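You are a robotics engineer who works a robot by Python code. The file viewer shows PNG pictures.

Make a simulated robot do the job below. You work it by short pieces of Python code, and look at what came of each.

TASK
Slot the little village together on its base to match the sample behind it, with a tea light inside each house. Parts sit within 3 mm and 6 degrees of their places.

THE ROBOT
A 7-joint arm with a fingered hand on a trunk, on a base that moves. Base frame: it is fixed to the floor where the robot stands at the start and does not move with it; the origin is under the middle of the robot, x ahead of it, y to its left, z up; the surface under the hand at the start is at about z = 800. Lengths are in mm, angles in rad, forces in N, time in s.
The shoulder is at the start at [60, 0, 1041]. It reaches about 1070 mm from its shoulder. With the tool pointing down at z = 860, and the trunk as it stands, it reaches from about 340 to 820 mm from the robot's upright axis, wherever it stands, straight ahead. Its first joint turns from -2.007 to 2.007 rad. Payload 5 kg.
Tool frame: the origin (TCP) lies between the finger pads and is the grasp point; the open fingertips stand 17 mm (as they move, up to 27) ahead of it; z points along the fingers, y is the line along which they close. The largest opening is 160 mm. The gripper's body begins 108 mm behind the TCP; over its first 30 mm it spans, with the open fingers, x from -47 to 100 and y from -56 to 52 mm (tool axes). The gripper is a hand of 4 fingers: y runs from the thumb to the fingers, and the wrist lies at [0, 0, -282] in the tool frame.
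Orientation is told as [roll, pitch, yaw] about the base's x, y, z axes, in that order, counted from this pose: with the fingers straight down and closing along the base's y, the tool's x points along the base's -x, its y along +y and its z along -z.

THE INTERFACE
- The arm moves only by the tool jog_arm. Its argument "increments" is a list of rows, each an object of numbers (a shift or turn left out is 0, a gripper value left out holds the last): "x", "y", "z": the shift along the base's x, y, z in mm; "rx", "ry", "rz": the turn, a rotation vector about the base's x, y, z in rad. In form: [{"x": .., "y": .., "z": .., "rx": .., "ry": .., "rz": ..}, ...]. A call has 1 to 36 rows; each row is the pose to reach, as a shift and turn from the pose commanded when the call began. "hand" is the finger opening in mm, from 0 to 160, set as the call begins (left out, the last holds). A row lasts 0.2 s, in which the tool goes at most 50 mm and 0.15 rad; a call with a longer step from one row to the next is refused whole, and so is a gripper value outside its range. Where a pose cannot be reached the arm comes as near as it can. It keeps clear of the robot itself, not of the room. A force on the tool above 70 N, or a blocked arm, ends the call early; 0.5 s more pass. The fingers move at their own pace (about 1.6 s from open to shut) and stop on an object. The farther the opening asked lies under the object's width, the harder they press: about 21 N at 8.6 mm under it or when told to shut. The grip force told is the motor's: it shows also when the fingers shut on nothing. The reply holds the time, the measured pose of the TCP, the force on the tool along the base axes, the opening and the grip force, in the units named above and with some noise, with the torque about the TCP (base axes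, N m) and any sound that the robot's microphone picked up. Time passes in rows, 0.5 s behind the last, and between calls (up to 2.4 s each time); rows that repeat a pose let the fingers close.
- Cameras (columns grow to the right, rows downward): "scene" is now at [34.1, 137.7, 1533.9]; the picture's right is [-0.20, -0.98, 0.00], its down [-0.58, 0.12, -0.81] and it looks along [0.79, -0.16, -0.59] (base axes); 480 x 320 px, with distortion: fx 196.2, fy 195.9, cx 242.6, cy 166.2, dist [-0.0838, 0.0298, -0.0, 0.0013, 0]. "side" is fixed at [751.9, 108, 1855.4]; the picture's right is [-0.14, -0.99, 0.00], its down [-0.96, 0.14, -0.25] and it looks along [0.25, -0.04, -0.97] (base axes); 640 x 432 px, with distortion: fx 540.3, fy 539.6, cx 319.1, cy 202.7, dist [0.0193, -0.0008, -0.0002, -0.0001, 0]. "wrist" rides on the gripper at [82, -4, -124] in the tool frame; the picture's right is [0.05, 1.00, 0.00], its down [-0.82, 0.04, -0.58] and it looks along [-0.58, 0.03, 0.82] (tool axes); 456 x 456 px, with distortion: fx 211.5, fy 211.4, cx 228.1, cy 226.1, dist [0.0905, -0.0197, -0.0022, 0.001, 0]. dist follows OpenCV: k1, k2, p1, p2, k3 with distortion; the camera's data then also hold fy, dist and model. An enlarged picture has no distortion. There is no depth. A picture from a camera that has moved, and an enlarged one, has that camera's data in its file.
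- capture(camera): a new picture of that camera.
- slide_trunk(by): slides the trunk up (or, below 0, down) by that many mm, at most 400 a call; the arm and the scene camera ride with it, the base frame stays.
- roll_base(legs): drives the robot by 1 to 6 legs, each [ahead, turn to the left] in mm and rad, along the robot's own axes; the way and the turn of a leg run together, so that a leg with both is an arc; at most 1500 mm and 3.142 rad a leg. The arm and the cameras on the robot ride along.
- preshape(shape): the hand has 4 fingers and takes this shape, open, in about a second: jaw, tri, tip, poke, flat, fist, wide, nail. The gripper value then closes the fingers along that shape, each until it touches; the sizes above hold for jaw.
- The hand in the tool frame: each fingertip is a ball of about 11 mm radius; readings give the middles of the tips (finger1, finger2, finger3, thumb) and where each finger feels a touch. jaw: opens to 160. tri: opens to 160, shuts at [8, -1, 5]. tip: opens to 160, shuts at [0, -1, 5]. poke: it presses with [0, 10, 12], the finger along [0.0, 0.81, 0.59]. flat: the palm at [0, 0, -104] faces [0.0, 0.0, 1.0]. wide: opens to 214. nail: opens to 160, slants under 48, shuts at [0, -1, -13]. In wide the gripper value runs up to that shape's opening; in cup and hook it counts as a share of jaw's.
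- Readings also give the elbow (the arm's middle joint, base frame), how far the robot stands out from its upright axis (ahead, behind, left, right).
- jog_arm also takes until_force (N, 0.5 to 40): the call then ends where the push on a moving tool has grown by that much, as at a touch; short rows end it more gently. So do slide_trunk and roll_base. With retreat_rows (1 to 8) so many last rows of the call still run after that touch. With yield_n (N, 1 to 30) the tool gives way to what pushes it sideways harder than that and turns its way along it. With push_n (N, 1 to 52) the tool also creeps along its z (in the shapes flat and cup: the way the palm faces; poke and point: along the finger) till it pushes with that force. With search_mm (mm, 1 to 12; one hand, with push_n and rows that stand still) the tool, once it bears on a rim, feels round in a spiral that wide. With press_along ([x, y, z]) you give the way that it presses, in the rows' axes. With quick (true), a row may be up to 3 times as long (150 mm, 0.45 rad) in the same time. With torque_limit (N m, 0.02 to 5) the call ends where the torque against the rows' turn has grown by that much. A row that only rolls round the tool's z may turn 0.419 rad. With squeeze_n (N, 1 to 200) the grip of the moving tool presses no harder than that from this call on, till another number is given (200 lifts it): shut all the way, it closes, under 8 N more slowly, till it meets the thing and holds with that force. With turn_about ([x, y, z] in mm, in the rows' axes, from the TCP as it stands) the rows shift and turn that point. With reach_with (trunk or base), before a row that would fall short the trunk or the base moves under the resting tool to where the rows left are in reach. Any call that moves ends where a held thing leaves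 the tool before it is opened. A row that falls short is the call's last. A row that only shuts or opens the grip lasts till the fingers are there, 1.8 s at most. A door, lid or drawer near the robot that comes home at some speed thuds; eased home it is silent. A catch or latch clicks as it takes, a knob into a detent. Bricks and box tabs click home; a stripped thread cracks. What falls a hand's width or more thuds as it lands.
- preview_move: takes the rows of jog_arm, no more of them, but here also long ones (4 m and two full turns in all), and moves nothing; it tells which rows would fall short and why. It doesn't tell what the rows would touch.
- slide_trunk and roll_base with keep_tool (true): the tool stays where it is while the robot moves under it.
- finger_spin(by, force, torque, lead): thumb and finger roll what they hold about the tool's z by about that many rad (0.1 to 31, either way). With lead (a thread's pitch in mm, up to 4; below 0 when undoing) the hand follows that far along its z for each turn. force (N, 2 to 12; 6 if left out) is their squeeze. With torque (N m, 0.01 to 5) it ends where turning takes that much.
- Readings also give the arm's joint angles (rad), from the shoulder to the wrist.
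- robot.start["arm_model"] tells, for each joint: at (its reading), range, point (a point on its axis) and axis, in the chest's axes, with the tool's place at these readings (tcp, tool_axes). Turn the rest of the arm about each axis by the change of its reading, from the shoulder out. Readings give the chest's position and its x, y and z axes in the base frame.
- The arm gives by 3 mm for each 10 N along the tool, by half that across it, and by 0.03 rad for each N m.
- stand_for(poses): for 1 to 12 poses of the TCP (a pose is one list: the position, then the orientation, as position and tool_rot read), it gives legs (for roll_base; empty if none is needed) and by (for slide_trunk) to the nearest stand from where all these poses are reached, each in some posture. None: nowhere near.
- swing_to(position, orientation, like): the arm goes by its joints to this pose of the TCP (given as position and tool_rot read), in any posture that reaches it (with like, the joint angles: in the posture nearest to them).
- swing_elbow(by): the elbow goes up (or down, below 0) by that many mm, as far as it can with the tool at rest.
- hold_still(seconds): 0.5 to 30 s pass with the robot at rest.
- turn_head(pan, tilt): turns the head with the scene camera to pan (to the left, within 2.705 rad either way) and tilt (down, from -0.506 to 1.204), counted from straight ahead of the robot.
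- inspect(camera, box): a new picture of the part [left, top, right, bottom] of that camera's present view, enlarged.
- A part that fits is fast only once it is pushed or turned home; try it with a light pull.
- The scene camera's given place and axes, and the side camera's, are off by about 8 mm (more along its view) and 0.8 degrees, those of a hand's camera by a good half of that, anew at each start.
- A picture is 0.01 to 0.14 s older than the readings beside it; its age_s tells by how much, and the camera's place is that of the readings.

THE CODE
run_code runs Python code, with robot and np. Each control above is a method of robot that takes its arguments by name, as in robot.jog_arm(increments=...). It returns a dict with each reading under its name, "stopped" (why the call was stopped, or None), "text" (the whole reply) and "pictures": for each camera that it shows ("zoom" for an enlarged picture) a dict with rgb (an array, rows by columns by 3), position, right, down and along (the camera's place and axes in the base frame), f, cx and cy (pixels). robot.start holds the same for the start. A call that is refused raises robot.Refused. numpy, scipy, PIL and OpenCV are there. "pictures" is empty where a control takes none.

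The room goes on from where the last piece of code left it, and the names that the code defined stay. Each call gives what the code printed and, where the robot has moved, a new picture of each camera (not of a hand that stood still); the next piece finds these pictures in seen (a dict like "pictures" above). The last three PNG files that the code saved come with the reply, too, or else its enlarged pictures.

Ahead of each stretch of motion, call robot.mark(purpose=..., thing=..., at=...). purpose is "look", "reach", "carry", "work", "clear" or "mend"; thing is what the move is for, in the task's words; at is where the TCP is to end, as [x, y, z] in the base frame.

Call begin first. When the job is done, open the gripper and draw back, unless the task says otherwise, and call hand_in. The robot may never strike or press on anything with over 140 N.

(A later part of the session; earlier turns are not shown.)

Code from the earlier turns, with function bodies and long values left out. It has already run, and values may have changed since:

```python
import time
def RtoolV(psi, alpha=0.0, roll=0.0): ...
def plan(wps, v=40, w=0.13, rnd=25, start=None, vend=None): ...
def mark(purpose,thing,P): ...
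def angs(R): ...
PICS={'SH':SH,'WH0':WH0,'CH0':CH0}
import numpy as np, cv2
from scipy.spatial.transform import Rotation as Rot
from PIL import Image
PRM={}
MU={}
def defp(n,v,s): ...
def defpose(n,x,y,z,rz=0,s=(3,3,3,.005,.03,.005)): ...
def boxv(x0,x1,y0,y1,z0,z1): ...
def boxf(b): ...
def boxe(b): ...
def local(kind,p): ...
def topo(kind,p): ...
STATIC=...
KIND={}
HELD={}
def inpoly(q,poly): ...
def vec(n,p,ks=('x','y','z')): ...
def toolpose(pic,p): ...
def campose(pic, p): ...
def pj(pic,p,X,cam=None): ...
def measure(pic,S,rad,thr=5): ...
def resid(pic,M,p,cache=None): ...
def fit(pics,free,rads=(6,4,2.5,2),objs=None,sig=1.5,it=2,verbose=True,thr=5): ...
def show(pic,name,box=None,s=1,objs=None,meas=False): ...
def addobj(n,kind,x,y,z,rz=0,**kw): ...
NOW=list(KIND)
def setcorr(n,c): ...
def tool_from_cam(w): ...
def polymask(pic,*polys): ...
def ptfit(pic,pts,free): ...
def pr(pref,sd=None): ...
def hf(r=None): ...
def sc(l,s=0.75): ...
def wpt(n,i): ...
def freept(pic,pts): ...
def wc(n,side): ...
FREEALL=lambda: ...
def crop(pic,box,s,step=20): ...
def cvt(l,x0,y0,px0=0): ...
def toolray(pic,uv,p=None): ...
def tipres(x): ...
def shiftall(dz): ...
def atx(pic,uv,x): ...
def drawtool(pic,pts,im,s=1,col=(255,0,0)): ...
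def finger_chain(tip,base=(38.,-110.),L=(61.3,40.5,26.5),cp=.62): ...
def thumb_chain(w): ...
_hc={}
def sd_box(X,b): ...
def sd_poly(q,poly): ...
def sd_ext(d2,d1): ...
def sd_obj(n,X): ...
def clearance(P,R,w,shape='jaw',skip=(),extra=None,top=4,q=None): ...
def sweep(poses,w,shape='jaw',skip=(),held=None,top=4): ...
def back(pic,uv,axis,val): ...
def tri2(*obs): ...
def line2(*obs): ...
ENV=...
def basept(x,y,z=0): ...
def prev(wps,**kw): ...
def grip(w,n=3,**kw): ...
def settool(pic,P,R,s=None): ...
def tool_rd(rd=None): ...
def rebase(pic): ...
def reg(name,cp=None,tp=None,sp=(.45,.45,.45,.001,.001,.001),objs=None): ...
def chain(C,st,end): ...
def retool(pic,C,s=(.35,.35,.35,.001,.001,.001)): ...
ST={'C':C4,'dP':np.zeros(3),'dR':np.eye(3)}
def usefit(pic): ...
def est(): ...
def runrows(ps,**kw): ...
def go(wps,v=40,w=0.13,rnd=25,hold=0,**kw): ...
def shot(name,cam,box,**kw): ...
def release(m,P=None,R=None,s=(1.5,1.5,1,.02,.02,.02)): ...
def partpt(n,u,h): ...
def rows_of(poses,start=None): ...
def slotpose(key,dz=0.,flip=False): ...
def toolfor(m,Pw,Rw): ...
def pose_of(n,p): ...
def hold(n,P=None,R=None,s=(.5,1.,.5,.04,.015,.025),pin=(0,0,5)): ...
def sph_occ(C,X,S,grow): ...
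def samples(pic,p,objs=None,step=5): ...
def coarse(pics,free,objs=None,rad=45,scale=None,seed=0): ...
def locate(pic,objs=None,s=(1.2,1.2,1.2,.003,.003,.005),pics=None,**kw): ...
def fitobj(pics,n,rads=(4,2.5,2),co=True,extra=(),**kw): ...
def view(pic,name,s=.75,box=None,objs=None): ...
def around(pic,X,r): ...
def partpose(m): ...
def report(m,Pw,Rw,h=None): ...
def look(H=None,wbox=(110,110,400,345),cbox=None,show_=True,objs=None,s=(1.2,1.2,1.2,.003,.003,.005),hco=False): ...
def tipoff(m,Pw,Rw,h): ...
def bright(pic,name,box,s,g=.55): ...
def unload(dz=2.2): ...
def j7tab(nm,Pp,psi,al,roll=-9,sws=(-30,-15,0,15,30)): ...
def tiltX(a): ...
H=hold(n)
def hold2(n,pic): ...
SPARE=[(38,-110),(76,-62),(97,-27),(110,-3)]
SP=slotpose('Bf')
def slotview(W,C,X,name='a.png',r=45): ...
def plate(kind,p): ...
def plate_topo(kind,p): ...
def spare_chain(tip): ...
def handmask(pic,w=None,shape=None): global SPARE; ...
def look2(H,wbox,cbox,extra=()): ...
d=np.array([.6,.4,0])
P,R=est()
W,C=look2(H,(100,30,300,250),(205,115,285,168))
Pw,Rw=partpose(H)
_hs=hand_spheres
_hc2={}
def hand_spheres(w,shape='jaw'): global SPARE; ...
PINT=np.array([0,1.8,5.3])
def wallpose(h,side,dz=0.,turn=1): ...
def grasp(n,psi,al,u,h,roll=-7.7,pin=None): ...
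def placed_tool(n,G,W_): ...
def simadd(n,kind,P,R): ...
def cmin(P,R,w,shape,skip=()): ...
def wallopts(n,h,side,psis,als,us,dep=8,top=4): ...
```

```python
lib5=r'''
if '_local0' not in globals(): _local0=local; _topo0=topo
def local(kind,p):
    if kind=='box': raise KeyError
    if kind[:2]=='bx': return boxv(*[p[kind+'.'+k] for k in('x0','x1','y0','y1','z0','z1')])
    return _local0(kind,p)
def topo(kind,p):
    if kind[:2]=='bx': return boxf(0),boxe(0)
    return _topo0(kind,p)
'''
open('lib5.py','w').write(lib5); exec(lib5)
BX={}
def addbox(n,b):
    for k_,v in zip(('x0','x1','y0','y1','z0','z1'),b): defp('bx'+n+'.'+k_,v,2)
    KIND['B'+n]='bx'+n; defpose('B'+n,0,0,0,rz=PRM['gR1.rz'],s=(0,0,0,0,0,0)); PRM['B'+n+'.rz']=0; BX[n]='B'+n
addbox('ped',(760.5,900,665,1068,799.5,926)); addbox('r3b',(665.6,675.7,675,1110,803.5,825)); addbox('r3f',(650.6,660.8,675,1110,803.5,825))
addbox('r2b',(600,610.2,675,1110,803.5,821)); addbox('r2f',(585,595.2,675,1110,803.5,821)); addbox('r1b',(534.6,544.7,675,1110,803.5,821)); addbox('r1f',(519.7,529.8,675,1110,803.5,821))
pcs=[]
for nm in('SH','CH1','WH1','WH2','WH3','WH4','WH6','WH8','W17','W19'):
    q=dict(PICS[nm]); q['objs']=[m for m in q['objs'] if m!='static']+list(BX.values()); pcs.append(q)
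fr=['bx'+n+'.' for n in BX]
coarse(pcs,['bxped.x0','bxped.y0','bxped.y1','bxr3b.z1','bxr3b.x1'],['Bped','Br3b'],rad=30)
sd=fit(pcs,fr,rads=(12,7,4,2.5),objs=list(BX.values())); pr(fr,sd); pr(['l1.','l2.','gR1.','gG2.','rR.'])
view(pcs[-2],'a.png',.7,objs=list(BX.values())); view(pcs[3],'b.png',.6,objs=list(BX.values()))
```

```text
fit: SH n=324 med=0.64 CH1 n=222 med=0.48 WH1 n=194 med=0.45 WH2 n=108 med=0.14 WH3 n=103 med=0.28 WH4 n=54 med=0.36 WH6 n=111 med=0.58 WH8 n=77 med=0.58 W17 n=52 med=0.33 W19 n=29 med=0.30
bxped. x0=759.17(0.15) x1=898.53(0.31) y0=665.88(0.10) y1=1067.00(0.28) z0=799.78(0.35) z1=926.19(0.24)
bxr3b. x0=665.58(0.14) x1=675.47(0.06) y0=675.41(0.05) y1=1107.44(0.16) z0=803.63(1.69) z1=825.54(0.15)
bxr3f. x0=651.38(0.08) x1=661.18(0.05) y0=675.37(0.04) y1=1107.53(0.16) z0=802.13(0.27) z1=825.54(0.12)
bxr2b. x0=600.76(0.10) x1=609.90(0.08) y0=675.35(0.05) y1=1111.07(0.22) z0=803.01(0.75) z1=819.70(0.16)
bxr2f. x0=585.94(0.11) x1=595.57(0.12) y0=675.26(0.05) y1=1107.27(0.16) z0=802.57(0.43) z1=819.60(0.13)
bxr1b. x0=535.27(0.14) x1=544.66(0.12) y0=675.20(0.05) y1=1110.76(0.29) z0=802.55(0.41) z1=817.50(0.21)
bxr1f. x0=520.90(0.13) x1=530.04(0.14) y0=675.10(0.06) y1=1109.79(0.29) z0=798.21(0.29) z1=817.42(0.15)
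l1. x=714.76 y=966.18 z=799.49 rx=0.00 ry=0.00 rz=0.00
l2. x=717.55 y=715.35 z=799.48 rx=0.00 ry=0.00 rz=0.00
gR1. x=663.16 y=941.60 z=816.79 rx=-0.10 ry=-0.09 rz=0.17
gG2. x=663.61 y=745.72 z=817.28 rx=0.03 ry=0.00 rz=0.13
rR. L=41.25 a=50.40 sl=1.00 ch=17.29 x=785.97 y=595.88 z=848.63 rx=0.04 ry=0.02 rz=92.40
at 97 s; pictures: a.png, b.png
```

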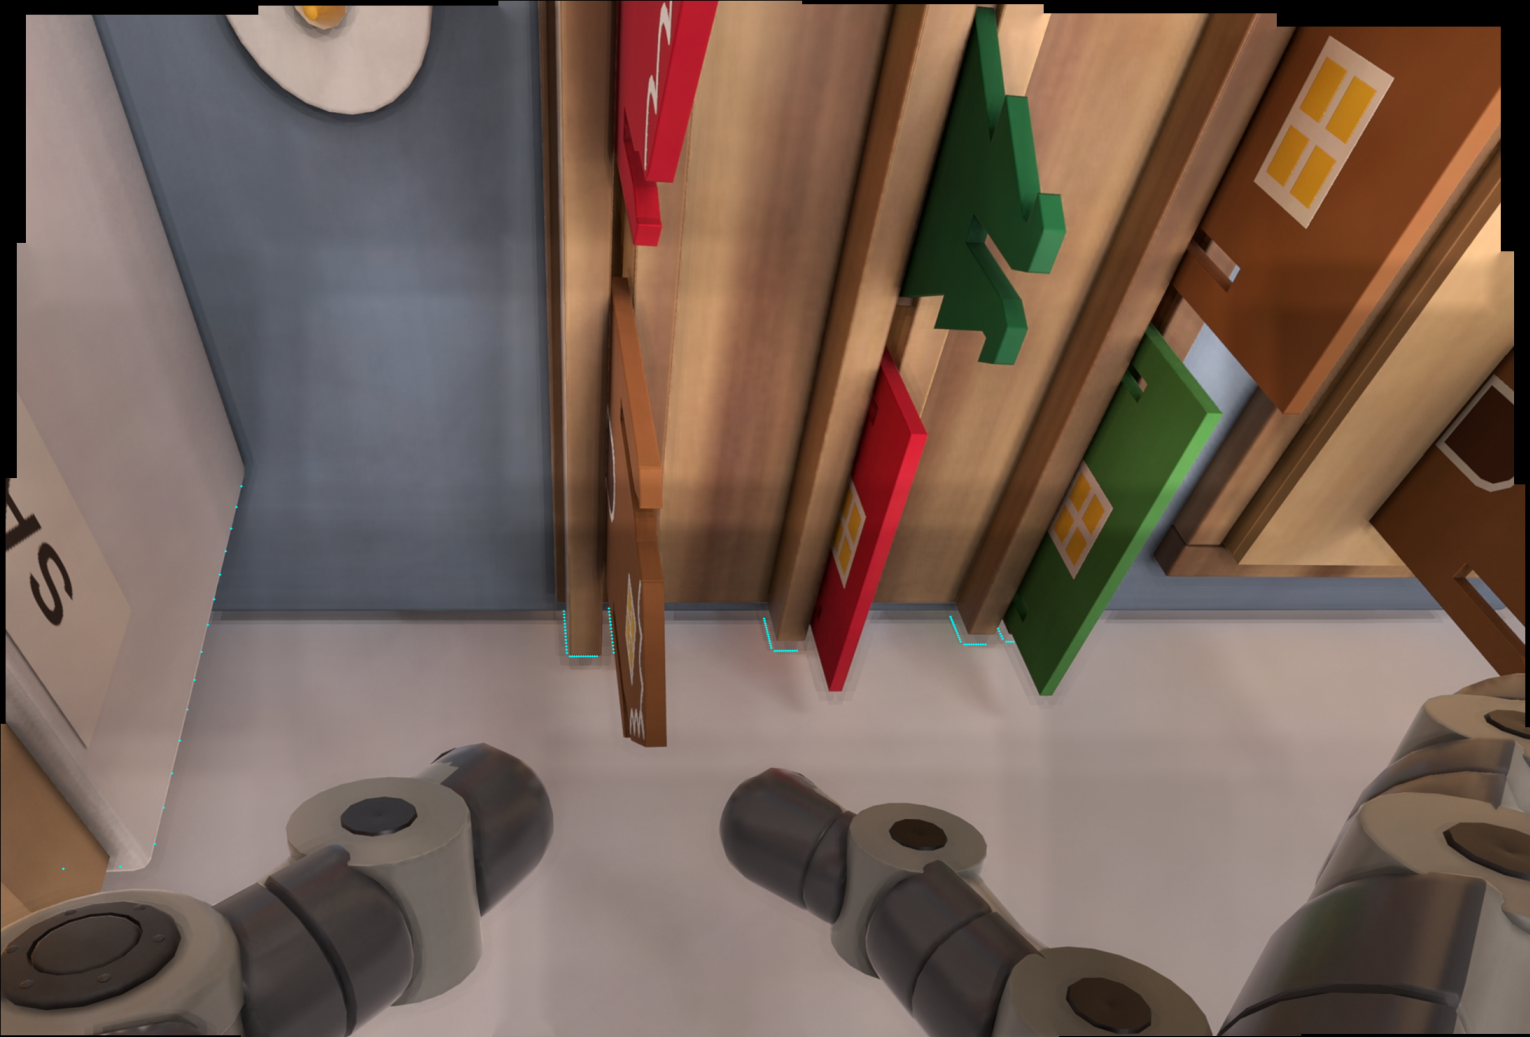

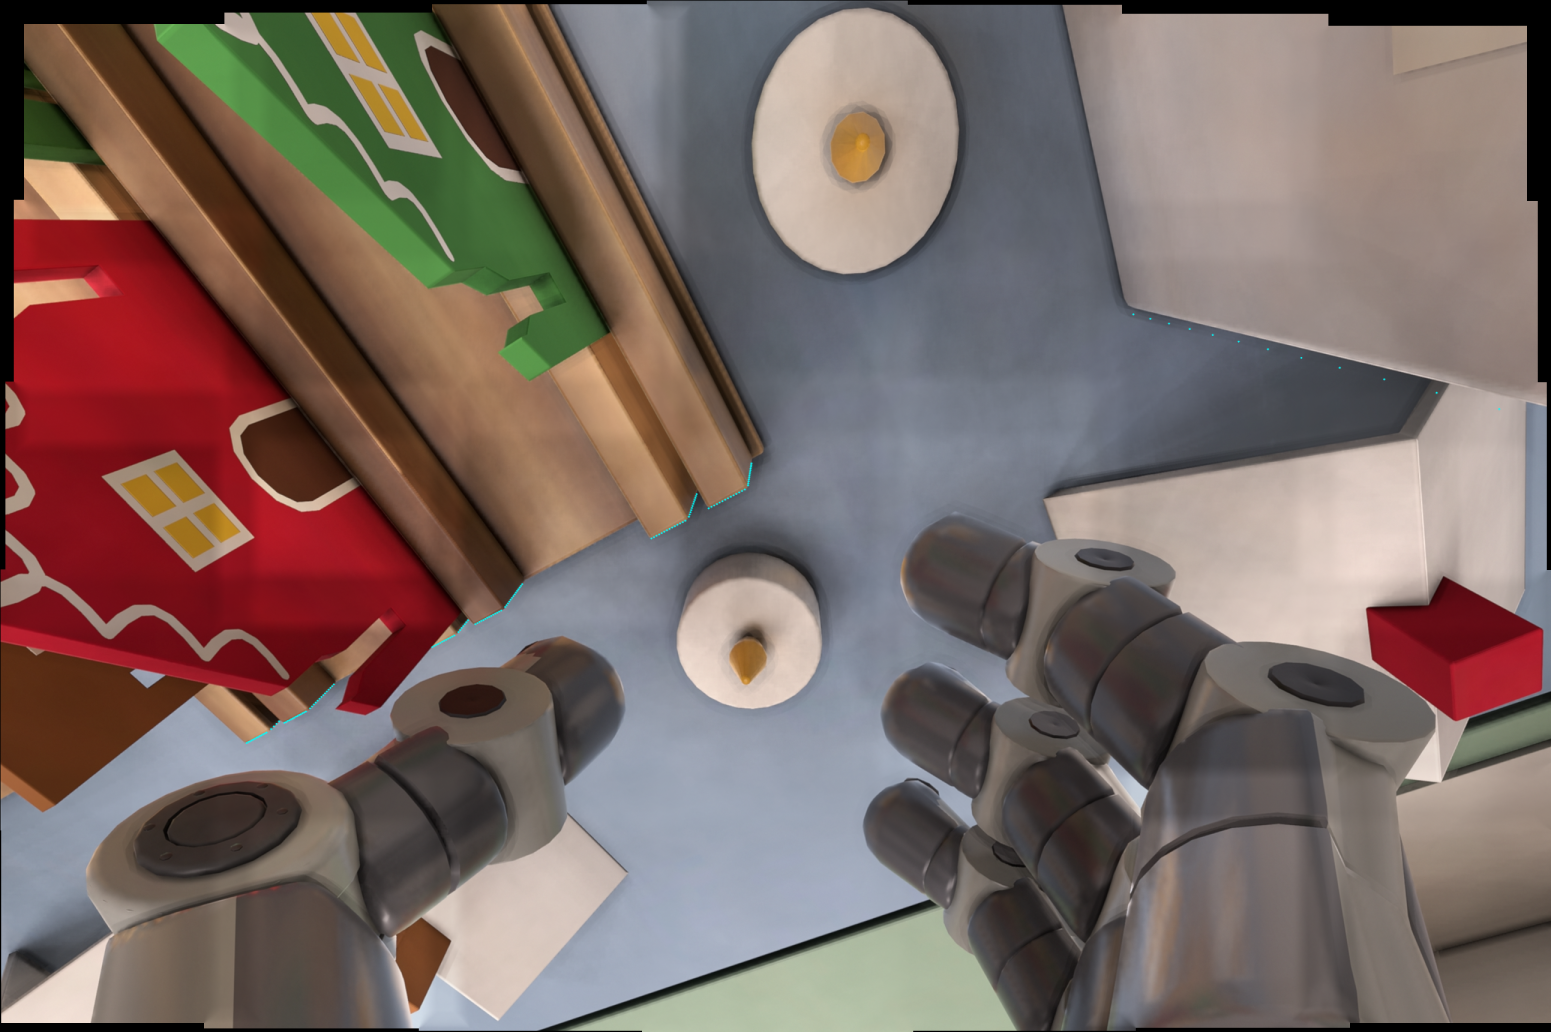

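```python
ENV.update({'ped':(759.5,900,665.8,1067,790,926.2),'sbase':(762.5,886,688,1061,920,951),'rail1':(520.8,544.7,675,1110,790,817.5),'rail2':(585.8,610,675,1110,790,819.7),'rail3':(651.2,675.5,675,1110,790,825.5),'rackfloor':(518.5,677.5,675,1110,790,803.5),'wall':(-500,1500,1115.5,1300,0,2500)})
STATIC[:]=[(x+a,x+b,675,1108,803,z) for x,z in zip((532.7,598,663.3),(817.5,819.7,825.5)) for a,b in((-12,-2.4),(2.4,12))]+[(759.5,900,666,1067,799,926)]
def lightopts(n,shape,skip,psis,als,rolls,top=6):
    o=[];L=vec(n,PRM)
    for psi in psis:
        for al in als:
            for ro in rolls:
                R=RtoolV(psi,al,ro); P=L+[0,0,15.0]-R@np.array([0,2,5.]); 
                c=min(cmin(P,R,44,shape,skip+(n,'table')),cmin(P,R,30,shape,skip+(n,'table')))
                o.append((c,psi,al,ro,cmin(P,R,44,shape,[m for m in NOW+list(ENV) if m!='table'])[0]))
    o.sort(key=lambda x:-x[0][0]); print(n,shape)
    for x in o[:top]: print('  ',x)
t=time.time()
lightopts('l2','tipO',(),list(range(-30,41,5))+list(range(-230,-160,10)),(-12,-6,0,6,12,18),(0,-2))
lightopts('l2','tipO',('gG2',),list(range(-30,41,5)),(0,6,12,18),(0,-2))
lightopts('l1','tipO',('gR1',),list(range(-15,41,3)),(0,4,8,12,16,20),(0,-2))
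print(time.time()-t)
```

```text
l2 tipO
   ((-1.2, 'sbase', 'box'), 0, 6, 0, 2.9)
   ((-1.3, 'sbase', 'box'), 0, 6, -2, 1.7)
   ((-1.9, 'gR2', 'cam'), -5, 18, -2, 1.7)
   ((-2.2, 'rail3', 'f+30.2'), 0, 12, 0, 2.9)
   ((-2.3, 'gG2', 'f+30.j1'), 0, 12, -2, 1.7)
   ((-2.6, 'gG2', 'f+30.0'), 25, 12, 0, 2.9)
l2 tipO
   ((2.0, 'rail3', 'f+30.2'), 25, 18, -2, 1.7)
   ((1.9, 'rail3', 'f+0.j2'), 30, 12, -2, 1.7)
   ((1.4, 'rail3', 'f+30.2'), 25, 12, -2, 1.7)
   ((1.0, 'rail3', 'f+30.2'), 25, 18, 0, 2.9)
   ((0.7, 'rail3', 'f-30.2'), 30, 12, 0, 2.9)
   ((0.2, 'rail3', 'f+30.2'), 25, 12, 0, 2.9)
l1 tipO
   ((2.6, 'rail3', 'f+30.2'), 24, 12, -2, 1.7)
   ((2.1, 'rail3', 'f+30.2'), 24, 8, -2, 1.7)
   ((1.9, 'rail3', 'f+0.j2'), 24, 16, -2, 1.7)
   ((1.9, 'ped', 'th.j1'), 27, 8, -2, 1.7)
   ((1.7, 'ped', 'f-30.j2'), -6, 16, -2, 1.7)
   ((1.6, 'ped', 'f-30.j2'), -3, 8, -2, 1.7)
18.778366088867188
at 97 s; pictures: none, as the robot has not moved
```

```python
lightopts('l2','tipO',(),list(range(-215,-165,5)),(-16,-20,-24,-28,-32),(0,-2))
lightopts('l2','tipO',('gG2',),list(range(-215,-165,5)),(-16,-20,-24,-28,-32),(0,-2))
lightopts('l2','jaw',(),list(range(-200,-160,5))+list(range(-15,16,5)),(-8,-4,0,4,8),(0,),top=3)
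lightopts('l1','jaw',('gR1',),list(range(-9,10,3)),(0,2,4,6,8),(0,),top=3)
```

```text
l2 tipO
   ((5.1, 'gG2', 'palm'), -180, -20, 0, 2.9)
   ((4.8, 'gG2', 'palm'), -175, -20, -2, 1.7)
   ((3.9, 'gG2', 'palm'), -205, -20, 0, 2.9)
   ((3.8, 'gG2', 'th.0'), -175, -20, 0, 2.9)
   ((3.7, 'rail3', 'f+0.j2'), -205, -20, -2, 1.7)
   ((3.6, 'gG2', 'palm'), -185, -20, 0, 2.9)
l2 tipO
   ((14.6, 'rail3', 'f+0.j2'), -190, -24, -2, 1.7)
   ((12.0, 'gR2', 'box'), -190, -24, 0, 2.9)
   ((10.7, 'rail3', 'f+0.j2'), -195, -24, -2, 1.7)
   ((10.6, 'rail3', 'f+0.j2'), -195, -24, 0, 2.9)
   ((9.5, 'gR2', 'box'), -185, -24, -2, 1.7)
   ((9.1, 'rail3', 'f+0.j2'), -195, -28, -2, 1.7)
l2 jaw
   ((-2.1, 'rail3', 'f+30.j2'), 0, 8, 0, -1.1)
   ((-3.0, 'ped', 'f-30.j2'), -5, 8, 0, -1.1)
   ((-4.7, 'sbase', 'box'), -5, 4, 0, 1.0)
l1 jaw
   ((-1.1, 'ped', 'f-30.j2'), -6, 8, 0, -1.1)
   ((-1.6, 'ped', 'f-30.j2'), -6, 6, 0, -0.0)
   ((-2.6, 'rail3', 'f+30.j2'), -3, 6, 0, -0.0)
at 97 s; pictures: none, as the robot has not moved
```

```python
P,R=est(); L=vec('l2',PRM); Rg=RtoolV(-181,-20.5,-2); Gp=L+[0,0,15.2]-Rg@np.array([0,2,5.])
print(clearance(Gp,Rg,44,'tipO',skip=('l2',),top=7)); print(clearance(Gp+[0,0,40],Rg,44,'tipO',skip=('l2',),top=4))
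st=(P+[0,0,1.3],R)
wp_=[((520,800,1000),tiltX(10)@RtoolV(-225,-5,-4)),(Gp+[-12,-25,110],Rg),(Gp+[0,0,42],Rg)]
print(sweep(plan([(P+[0,0,55],R)]+wp_,v=8,start=st),10,'tipO',skip=('table','base'),top=3)); print(sweep(plan(wp_,v=8,start=(P+[0,0,55],R)),44,'tipO',skip=('table','base'),top=6))
print(robot.preview_move(increments=rows_of(plan([(P+[0,0,55],R)]+wp_+[(Gp,Rg)],start=st),est()))['text'][:200])
```

```text
[(1.9, 'table', 'th.2'), (2.7, 'gG2', 'palm'), (7.7, 'sG', 'cam'), (9.9, 'sbase', 'cam'), (16.1, 'gR2', 'box'), (19.0, 'rR', 'f+30.2'), (21.7, 'rail3', 'th.j2')]
[(7.7, 'sG', 'cam'), (26.8, 'gG2', 'th.j1'), (28.2, 'ped', 'th.2'), (33.5, 'rR', 'f+30.2')]
[(1.6, 'gB1p', 'th.2', 0), (5.9, 'gB2p', 'th.1', 0), (7.7, 'sG', 'cam', 79)]
[(7.7, 'sG', 'cam', 72), (23.9, 'gG2', 'th.j2', 68), (25.3, 'gB2p', 'th.2', 0), (25.3, 'l2', 'f+0.2', 72), (28.2, 'ped', 'th.2', 72), (34.3, 'rR', 'f+30.2', 72)]
every row is in reach
fingertips at the last pose, as now bent (base frame): [[933.0, -232.0, 833.0], [995.0, -157.0, 815.0], [908.0, -182.0, 808.0], [1011.0, -144.0, 817.0]]
at 97 s; pictures: scene, wrist, side
```

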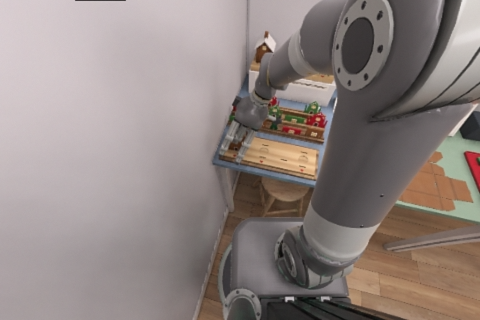

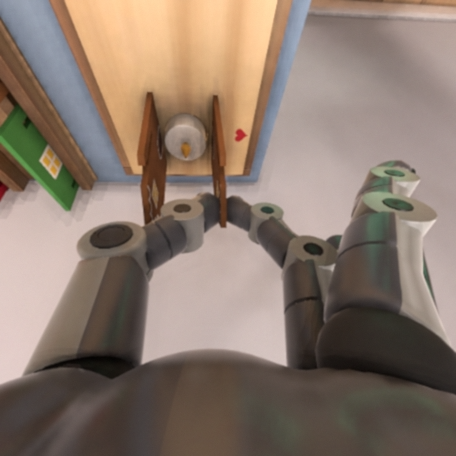

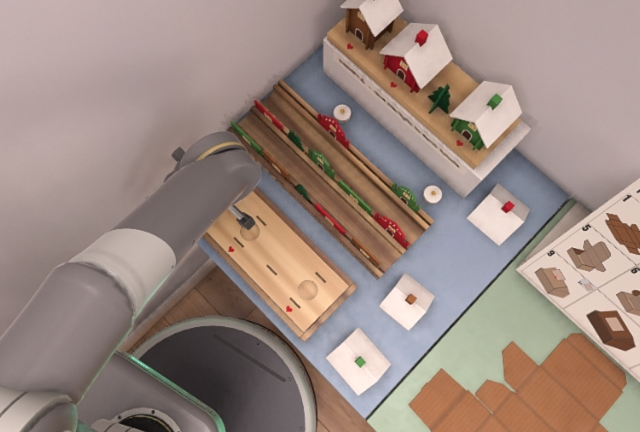

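```python
Rg=RtoolV(-180,-19.7,-2); Gp=L+[0,0,15.2]-Rg@np.array([0,2,5.]); wp_[1]=(Gp+[-14,-25,110],Rg); wp_[2]=(Gp+[-2,0,42],Rg)
mark('clear','brown gable',P+[0,0,55])
r=runrows([st]*2+plan([(P+[0,0,55],R)],start=st,v=22),hand=12)
mark('reach','tea light',Gp)
r=go(wp_,hand=46)
W,=look(None,wbox=(20,0,440,330),objs=[m for m in NOW if m not in HELD])
view(W,'a.png',.6)
```

```text
t 98.9 V [ 384.14 1022.59  969.6 ] ang [90.07 21.94 -7.56] F(V) [-0.24  0.18  0.  ] T(V) [-0.01 -0.01  0.01] w 12.0 grip 0.0 stop None
   q [-0.272, 0.099, -0.103, 2.084, 0.185, 1.162, 2.927] elbow [ 107.  782. 1420.] chest z 1040.5
   fingertips: [[29.9, 119.7, -11.2], [-0.6, 16.8, 5.6], [-29.9, 125.0, -14.2], [0.5, -18.1, 4.4]] | joints allow a turn about the tool's z of: [0.0, -5.934]
   read-aim [ 1.23 -0.96  1.27] [-0.32 -0.1  -0.23]
t 103.0 V [714.51 715.29 860.9 ] ang [179.97 -19.94  -1.95] F(V) [-0.8 -0.4 -0.1] T(V) [ 0.02 -0.03  0.03] w 46.3 grip 0.0 stop None
   q [0.211, 0.6, -0.093, 1.639, -0.106, 0.644, 1.332] elbow [ 287.  752. 1336.] chest z 1040.7
   fingertips: [[30.1, 125.2, -14.9], [0.9, 34.9, 7.3], [-29.9, 125.0, -14.2], [-0.1, -35.7, 3.7]] | joints allow a turn about the tool's z of: [2.618, -4.887]
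   read-aim [ 0.76 -1.91 -0.07] [ 0.08 -0.27 -0.  ]
fit: W25 n=662 med=0.27
tp103.0. x=0.34(0.03) y=1.87(0.02) z=-1.01(0.04) rx=-0.22(0.02) ry=0.17(0.03) rz=0.40(0.01)
score 0.79 tool [714.45 717.63 860.17] [-179.81  -19.7    -2.  ]
at 103 s; pictures: scene, wrist, side, a.png
```

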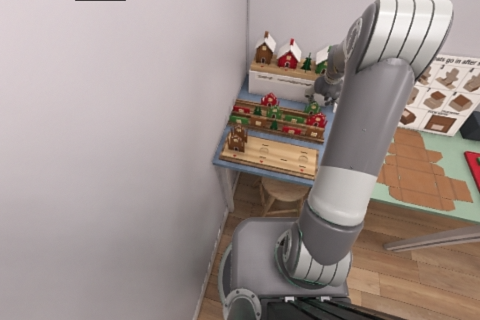

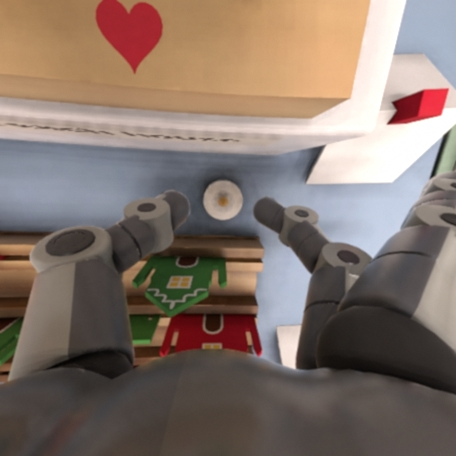

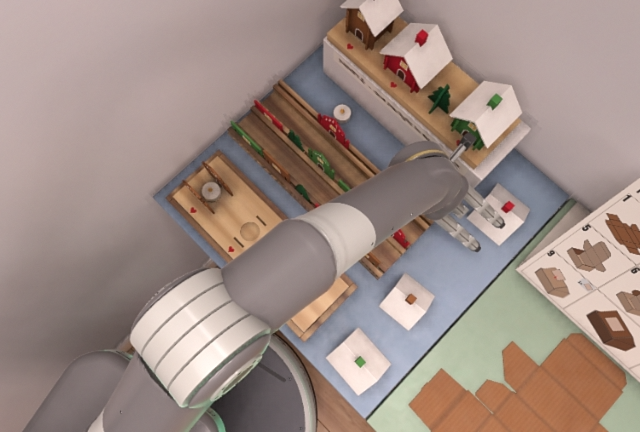

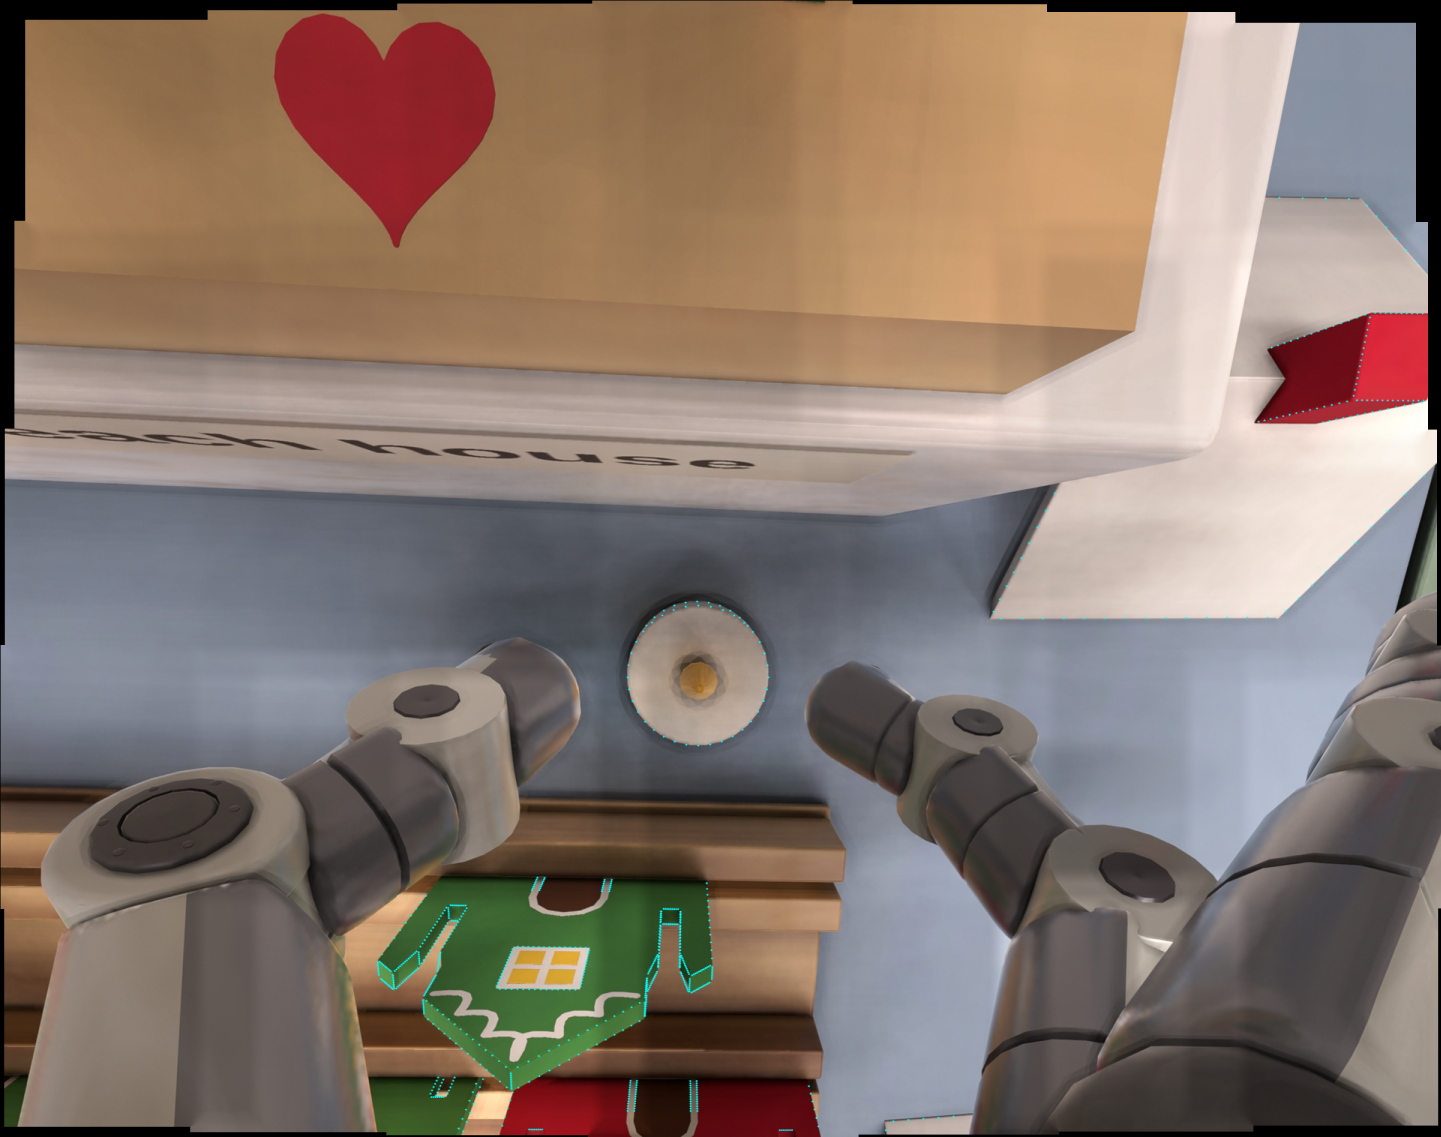

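```python
Gp=L+[0,0,14.6]-Rg@np.array([0,2,5.])
r=go([(Gp,Rg)],v=12)
W,=look(None,wbox=(100,100,400,330),objs=[m for m in NOW if m not in HELD]); P,R=est(); print('light in tool',(L-P)@R, 'pinch',P+R@np.array([0,2,5.])-L)
```

```text
t 104.3 V [715.54 717.01 821.1 ] ang [179.63 -20.05  -1.78] F(V) [ 0.3 -0.6  2.4] T(V) [ 0.05 -0.05 -0.02] w 46.9 grip 0.1 stop None
   q [0.209, 0.663, -0.093, 1.651, -0.073, 0.559, 1.358] elbow [ 302.  750. 1324.] chest z 1040.7
   fingertips: [[30.1, 125.2, -14.9], [0.9, 34.9, 7.3], [-29.9, 125.0, -14.2], [-0.1, -35.7, 3.7]] | touch: [-, -, -, [-8.4, -40.6, 17.7]] | joints allow a turn about the tool's z of: [2.618, -5.061]
   read-aim [-0.31 -0.62  2.25] [ 0.19 -0.28 -0.37]
fit: W26 n=315 med=0.22
tp104.3. x=0.10(0.05) y=2.01(0.03) z=0.05(0.07) rx=-0.08(0.05) ry=0.16(0.07) rz=0.07(0.04)
score 0.81 tool [715.64 717.67 819.78] [179.62 -19.71  -1.86]
light in tool [-5.03  1.66 19.82] pinch [-0.26  0.14 15.66]
at 104 s; pictures: scene, wrist, side, 714_zoom.png, 715_zoom.png, 716_zoom.png
```

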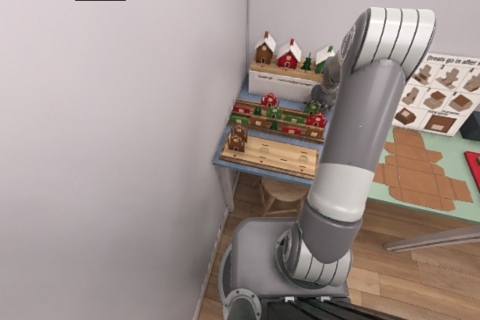

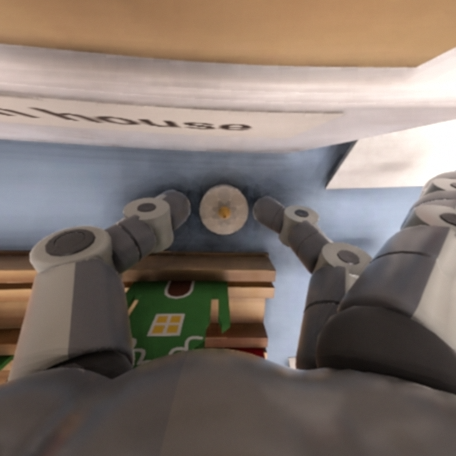

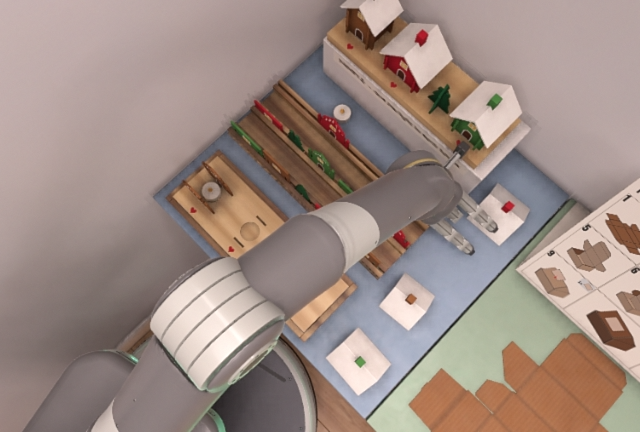

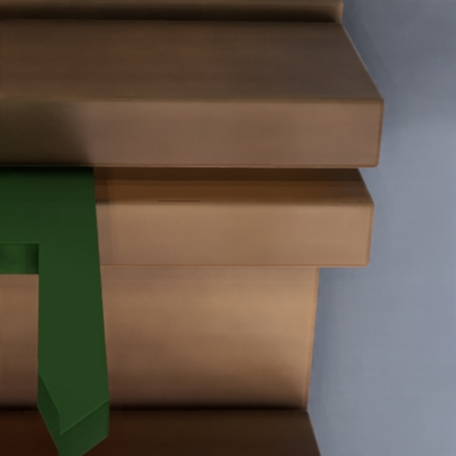

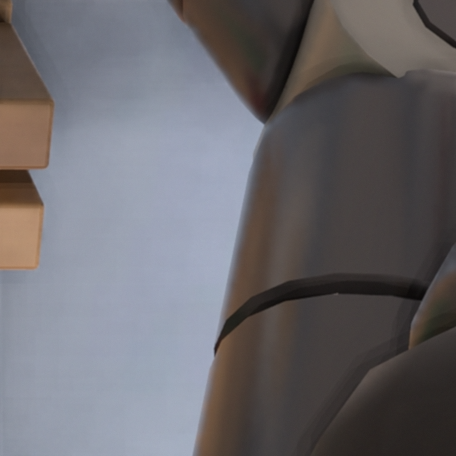

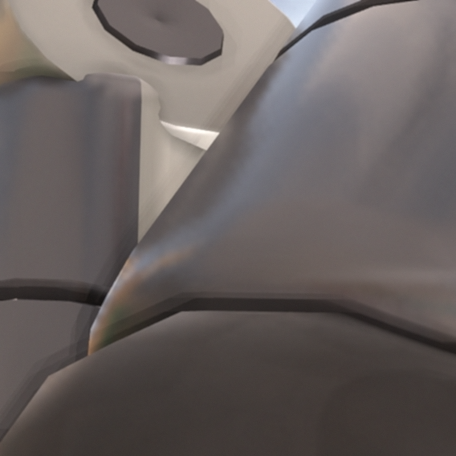

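```python
import inspect as _I, time
names=[k for k,v in globals().items() if callable(v) and getattr(v,'__module__',None) in (None,'__main__',globals().get('__name__')) and not k.startswith('_')]
r=grip(26,n=4,squeeze_n=5)
print(r['text'])
W=shot('W27','wrist',[100,30,360,290])
bright(W,'a.png',None,1) if False else None
im=(255*(W['rgb']/255.)**.6).astype(np.uint8)
Image.fromarray(cv2.resize(im,(900,int(900*im.shape[0]/im.shape[1])),interpolation=cv2.INTER_AREA)).save('a.png')
```

```text
t 106.2 V [715.58 717.23 821.1 ] ang [179.34 -20.05  -1.78] F(V) [0.21 0.96 3.8 ] T(V) [0.1  0.03 0.03] w 31.4 grip 4.6 stop None
   q [0.211, 0.661, -0.091, 1.651, -0.07, 0.557, 1.356] elbow [ 305.  752. 1321.] chest z 1040.7
   mean force: [0.62, 0.37, 3.02] | fingertips: [[30.1, 103.7, 0.3], [-0.1, 27.0, 6.5], [-29.7, 103.5, 0.6], [-0.4, -26.3, 3.6]] | touch: [-, [-0.7, 17.6, 6.5], -, [-2.4, -23.0, 10.3]] | joints allow a turn about the tool's z of: [2.618, -5.061]
time_s: 106.2
position: [1002.3, -147.9, 821.1]
tool_rot: [0.031, 0.35, 2.197]
ft_force: [0.9, 0.4, 3.8]
mean force: [0.62, 0.37, 3.02]
wrist_torque: [0.08, -0.06, 0.03]
width: 31.4
grasp_force: 4.6
shape: tip
fingertips: [[30.1, 103.7, 0.3], [-0.1, 27.0, 6.5], [-29.7, 103.5, 0.6], [-0.4, -26.3, 3.6]]
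touch: [-, [-0.7, 17.6, 6.5], -, [-2.4, -23.0, 10.3]]
joint angles: [0.211, 0.661, -0.091, 1.651, -0.07, 0.557, 1.356]
elbow: [786.3, 202.8, 1321.2]
joints allow a turn about the tool's z of: [2.618, -5.061]
trunk travel left (down, up): [-650.0, 340.0]
robot x, y, heading: [569.8, 454.5, -0.684]
stands out: [767.0, 302.0, 345.0, 345.0]
chest position: [574.4, 454.8, 1040.7]
chest axes: [[0.7716, -0.6361, 0.0001], [0.6361, 0.7716, -0.0001], [0.0, 0.0001, 1.0]]
head pan, tilt: [0.0, 1.052]
at 106 s; pictures: scene, wrist, side, a.png
```

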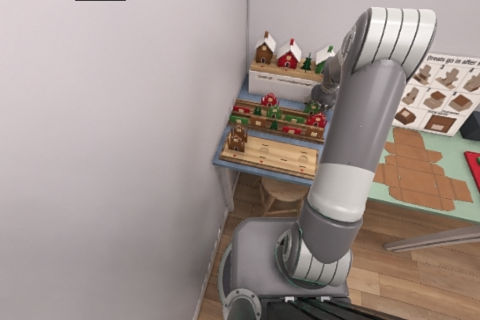

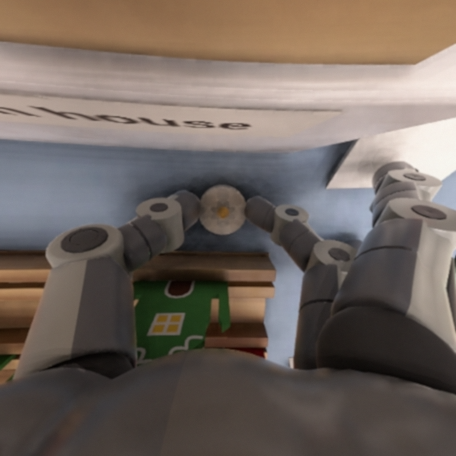

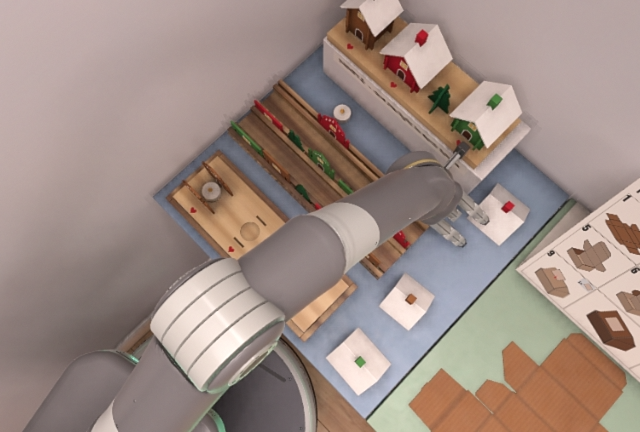

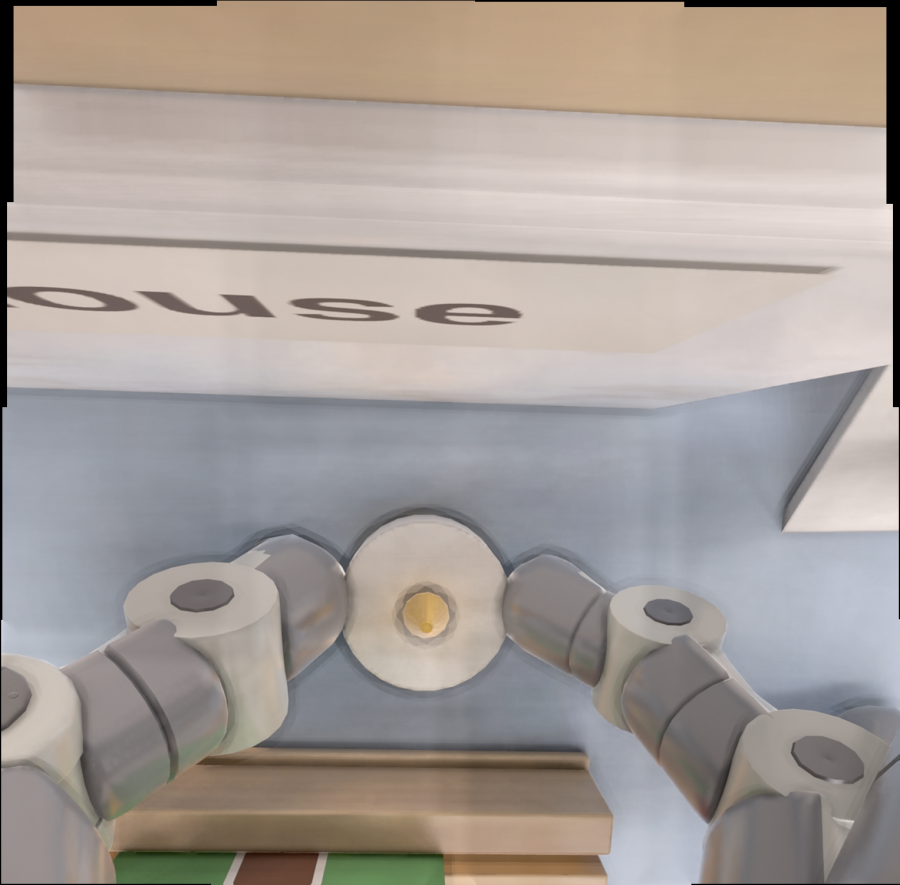

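```python
for k_,v in zip(('x','y','z','rx','ry','rz'),np.r_[ST['dP'],Rot.from_matrix(ST['dR']).as_euler('xyz')]): PRM[W['tp']+'.'+k_]=MU[W['tp']+'.'+k_]=float(v)
pcs=look(None,wbox=(100,60,360,345))
W=pcs[0]
pr(['l2.'])
view(W,'a.png',0.5)
P0,R0=est(); print(P0,angs(R0))
print(clearance(P0,R0,31,'tipO',skip=('l2',),top=6))
print({k:round(v,2) for k,v in PRM.items() if k.startswith(('L.','l.','light','lt'))})
print(KIND['l2'])
```

```text
fit: W27 n=329 med=0.21
tp106.2. x=0.01(0.05) y=2.23(0.03) z=0.37(0.08) rx=0.07(0.04) ry=-0.03(0.07) rz=0.13(0.03)
score 0.75 tool [715.56 717.88 820.1 ] [179.62 -19.9   -1.7 ]
l2. x=717.55 y=715.35 z=799.48 rx=0.00 ry=0.00 rz=0.00
[715.56 717.88 820.1 ] [-0.6  -0.    3.42]
[(3.3, 'table', 'th.2'), (4.3, 'gG2', 'palm'), (6.3, 'sG', 'cam'), (9.9, 'sbase', 'cam'), (18.0, 'gR2', 'box'), (18.0, 'rR', 'f+30.2')]
{'l.r': 17.96, 'l.h': 16.18}
light
at 106 s; pictures: a.png
```

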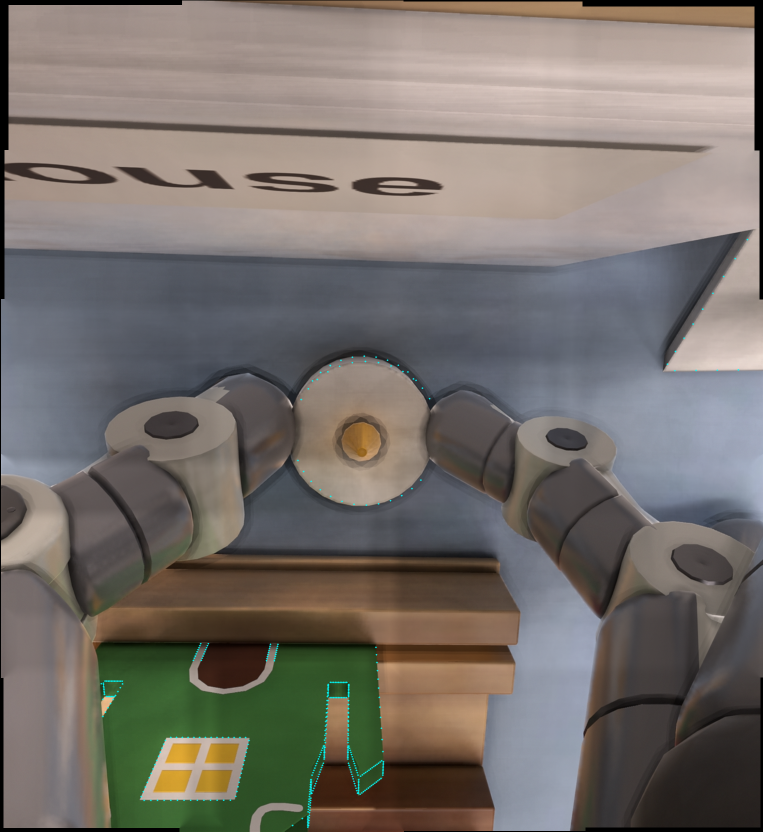

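```python
H=hold('l2',s=(1,1.5,.3,.01,.01,.001)); W['objs']=list(NOW); fitobj([W],H,co=False)
print(partpose(H)[0])
P0,R0=est()
Pw=basept(0,PRM['b.yR'],0); Pl,Rl=partpose(H); off=P0-Pl; print(off, Pw)
for name,wps in dict(
  a=[(P0+[0,0,45],R0),(P0+[-30,-0,115],R0),(P0+[-110,40,135],R0),(Pw+off+[60,-50,120],R0),(Pw+off+[0,0,60],R0),(Pw+off+[0,0,12],R0)],
  b=[(P0+[-3,-3,30],R0),(P0+[-20,-15,75],R0),(P0+[-45,-10,130],R0),(Pw+off+[70,-60,120],R0),(Pw+off+[0,0,60],R0),(Pw+off+[0,0,12],R0)],
  c=[(P0+[-6,0,30],R0),(P0+[-22,0,75],R0),(P0+[-40,5,130],R0),(Pw+off+[70,-60,120],R0),(Pw+off+[0,0,60],R0),(Pw+off+[0,0,12],R0)]).items():
    ps=plan(wps,v=4,w=.02,rnd=12,start=(P0,R0))
    print(name,sweep(ps[2:],31,'tipO',held=H,top=7))
```

```text
fit: W27 n=31 med=0.63
score 0.00 l2h. x=-0.07(0.20) y=-0.53(0.15) z=0.01(0.27) rx=-0.01(0.54) ry=-0.06(0.48) rz=0.00(0.06)
[717.48 715.87 799.43]
[-1.92  2.01 20.67] [406.91 915.78 820.14]
a [(-0.2, 'gB1p', 'th.j1', 133), (6.3, 'sG', 'cam', 0), (9.2, 'table', 'extra', 0), (12.0, 'base', 'extra', 134), (13.3, 'gG2', 'palm', 0), (18.8, 'sbase', 'cam', 0), (22.6, 'rackfloor', 'extra', 0)]
b [(-0.2, 'gB1p', 'th.j1', 135), (7.2, 'sG', 'cam', 0), (9.0, 'table', 'extra', 0), (11.1, 'gG2', 'th.j2', 20), (12.0, 'base', 'extra', 136), (18.8, 'sbase', 'cam', 0), (20.8, 'rail3', 'extra', 6)]
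c [(-0.2, 'gB1p', 'th.j1', 133), (8.1, 'sG', 'cam', 0), (8.9, 'table', 'extra', 0), (9.9, 'gG2', 'th.j2', 15), (12.0, 'base', 'extra', 134), (18.1, 'rail3', 'extra', 6), (18.9, 'sbase', 'cam', 0)]
at 106 s; pictures: none, as the robot has not moved
```

```python
def Rz(d): return Rot.from_euler('z',d,degrees=True).as_matrix()
print(PRM['b.hx'], {k:round(v,2) for k,v in PRM.items() if k.startswith('b.')})
for d in (-90,-75,-60,-45,-30,-20,-10,0,10,20,30,45,60,90):
    Rt=Rz(d)@R0; Pt=Pw+Rz(d)@off
    print(d,-180+d,clearance(Pt,Rt,44,'tipO',skip=('base',),top=3),clearance(Pt,Rt,31,'tipO',skip=('base',),top=1))
```

```text
-0.01718408255832493 {'b.W': 60.33, 'b.L': 185.9, 'b.sw': 4.34, 'b.sl': 26.83, 'b.hx': -0.02, 'b.yB': 135.61, 'b.yR': 25.1, 'b.yG': -135.62, 'b.tx': -22.12, 'b.ty': -59.29, 'b.r': 19.24}
-90 -270 [(20.1, 'gB2p', 'box'), (21.0, 'gB1p', 'palm'), (23.6, 'table', 'th.2')] [(20.1, 'gB2p', 'box')]
-75 -255 [(17.4, 'gB1p', 'box'), (23.6, 'table', 'th.2'), (26.4, 'gB2p', 'palm')] [(17.4, 'gB1p', 'box')]
-60 -240 [(16.6, 'gB2p', 'th.0'), (23.6, 'table', 'th.2'), (24.5, 'gB1p', 'box')] [(16.6, 'gB2p', 'th.0')]
-45 -225 [(1.2, 'gB2p', 'th.j1'), (23.6, 'table', 'th.2'), (28.1, 'gB1p', 'palm')] [(1.6, 'gB2p', 'th.j1')]
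-30 -210 [(-4.7, 'gB2p', 'th.0'), (22.4, 'gB1p', 'th.0'), (23.6, 'table', 'th.2')] [(-0.6, 'gB2p', 'th.0')]
-20 -200 [(-0.6, 'gB2p', 'th.j1'), (12.4, 'gB1p', 'th.0'), (23.6, 'table', 'th.2')] [(2.0, 'gB2p', 'th.j1')]
-10 -190 [(1.1, 'gB1p', 'th.j1'), (11.9, 'gB2p', 'th.j1'), (23.6, 'table', 'th.2')] [(1.7, 'gB1p', 'th.j1')]
0 -180 [(-4.9, 'gB1p', 'th.0'), (23.6, 'table', 'th.2'), (24.4, 'gB2p', 'th.j1')] [(-1.0, 'gB1p', 'th.0')]
10 -170 [(-1.6, 'gB1p', 'th.0'), (23.6, 'table', 'th.2'), (32.1, 'gB2p', 'th.j2')] [(2.1, 'gB1p', 'th.0')]
20 -160 [(3.6, 'gB1p', 'th.j1'), (23.6, 'table', 'th.2'), (40.6, 'gB2p', 'th.j2')] [(6.1, 'gB1p', 'th.j1')]
30 -150 [(16.6, 'gB1p', 'th.j1'), (23.6, 'table', 'th.2'), (39.1, 'wR2', 'f+30.2')] [(17.2, 'gB1p', 'th.j1')]
45 -135 [(20.0, 'wR2', 'f+30.2'), (23.6, 'table', 'th.2'), (31.9, 'gB1p', 'th.j2')] [(20.0, 'wR2', 'f+30.2')]
60 -120 [(6.9, 'tB', 'f+30.2'), (14.0, 'wR2', 'f+30.2'), (23.6, 'table', 'th.2')] [(6.9, 'tB', 'f+30.2')]
90 -90 [(-6.7, 'wB1', 'f+30.2'), (-2.2, 'tB', 'f-30.2'), (9.0, 'wR2', 'f-30.2')] [(-6.7, 'wB1', 'f+30.2')]
at 106 s; pictures: none, as the robot has not moved
```

```python
def path(d):
    Rt=Rz(d)@R0; Pt=Pw+Rz(d)@off
    return [(P0+[-6,0,30],R0),(P0+[-22,0,75],R0),(P0+[-42,5,135],R0),(Pt+[70,-60,125],Rz(d*.9)@R0),(Pt+[0,0,70],Rt),(Pt+[0,0,14],Rt)]
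for d in (-65,-75,-85):
    wps=path(d); ps=plan(wps,v=4,w=.02,rnd=15,start=(P0,R0))
    print(d,sweep(ps[2:],31,'tipO',held=H,top=7)); prev(wps,v=40,w=.13,rnd=15)
```

```text
-65 [(8.1, 'sG', 'cam', 0), (8.8, 'table', 'extra', 0), (9.9, 'gG2', 'th.j2', 15), (14.0, 'base', 'extra', 136), (18.0, 'rail3', 'extra', 6), (18.9, 'sbase', 'cam', 0), (20.8, 'rackfloor', 'extra', 0)]
every row is in reach
-75 [(8.1, 'sG', 'cam', 0), (8.9, 'table', 'extra', 0), (9.9, 'gG2', 'th.j2', 15), (14.0, 'base', 'extra', 135), (18.0, 'rail3', 'extra', 6), (19.0, 'sbase', 'cam', 0), (20.8, 'rackfloor', 'extra', 0)]
every row is in reach
-85 [(8.1, 'sG', 'cam', 0), (8.9, 'table', 'extra', 0), (9.9, 'gG2', 'th.j2', 15), (14.0, 'base', 'extra', 143), (18.0, 'rail3', 'extra', 6), (18.9, 'sbase', 'cam', 0), (20.8, 'rackfloor', 'extra', 0)]
every row is in reach
at 106 s; pictures: scene, wrist, side
```

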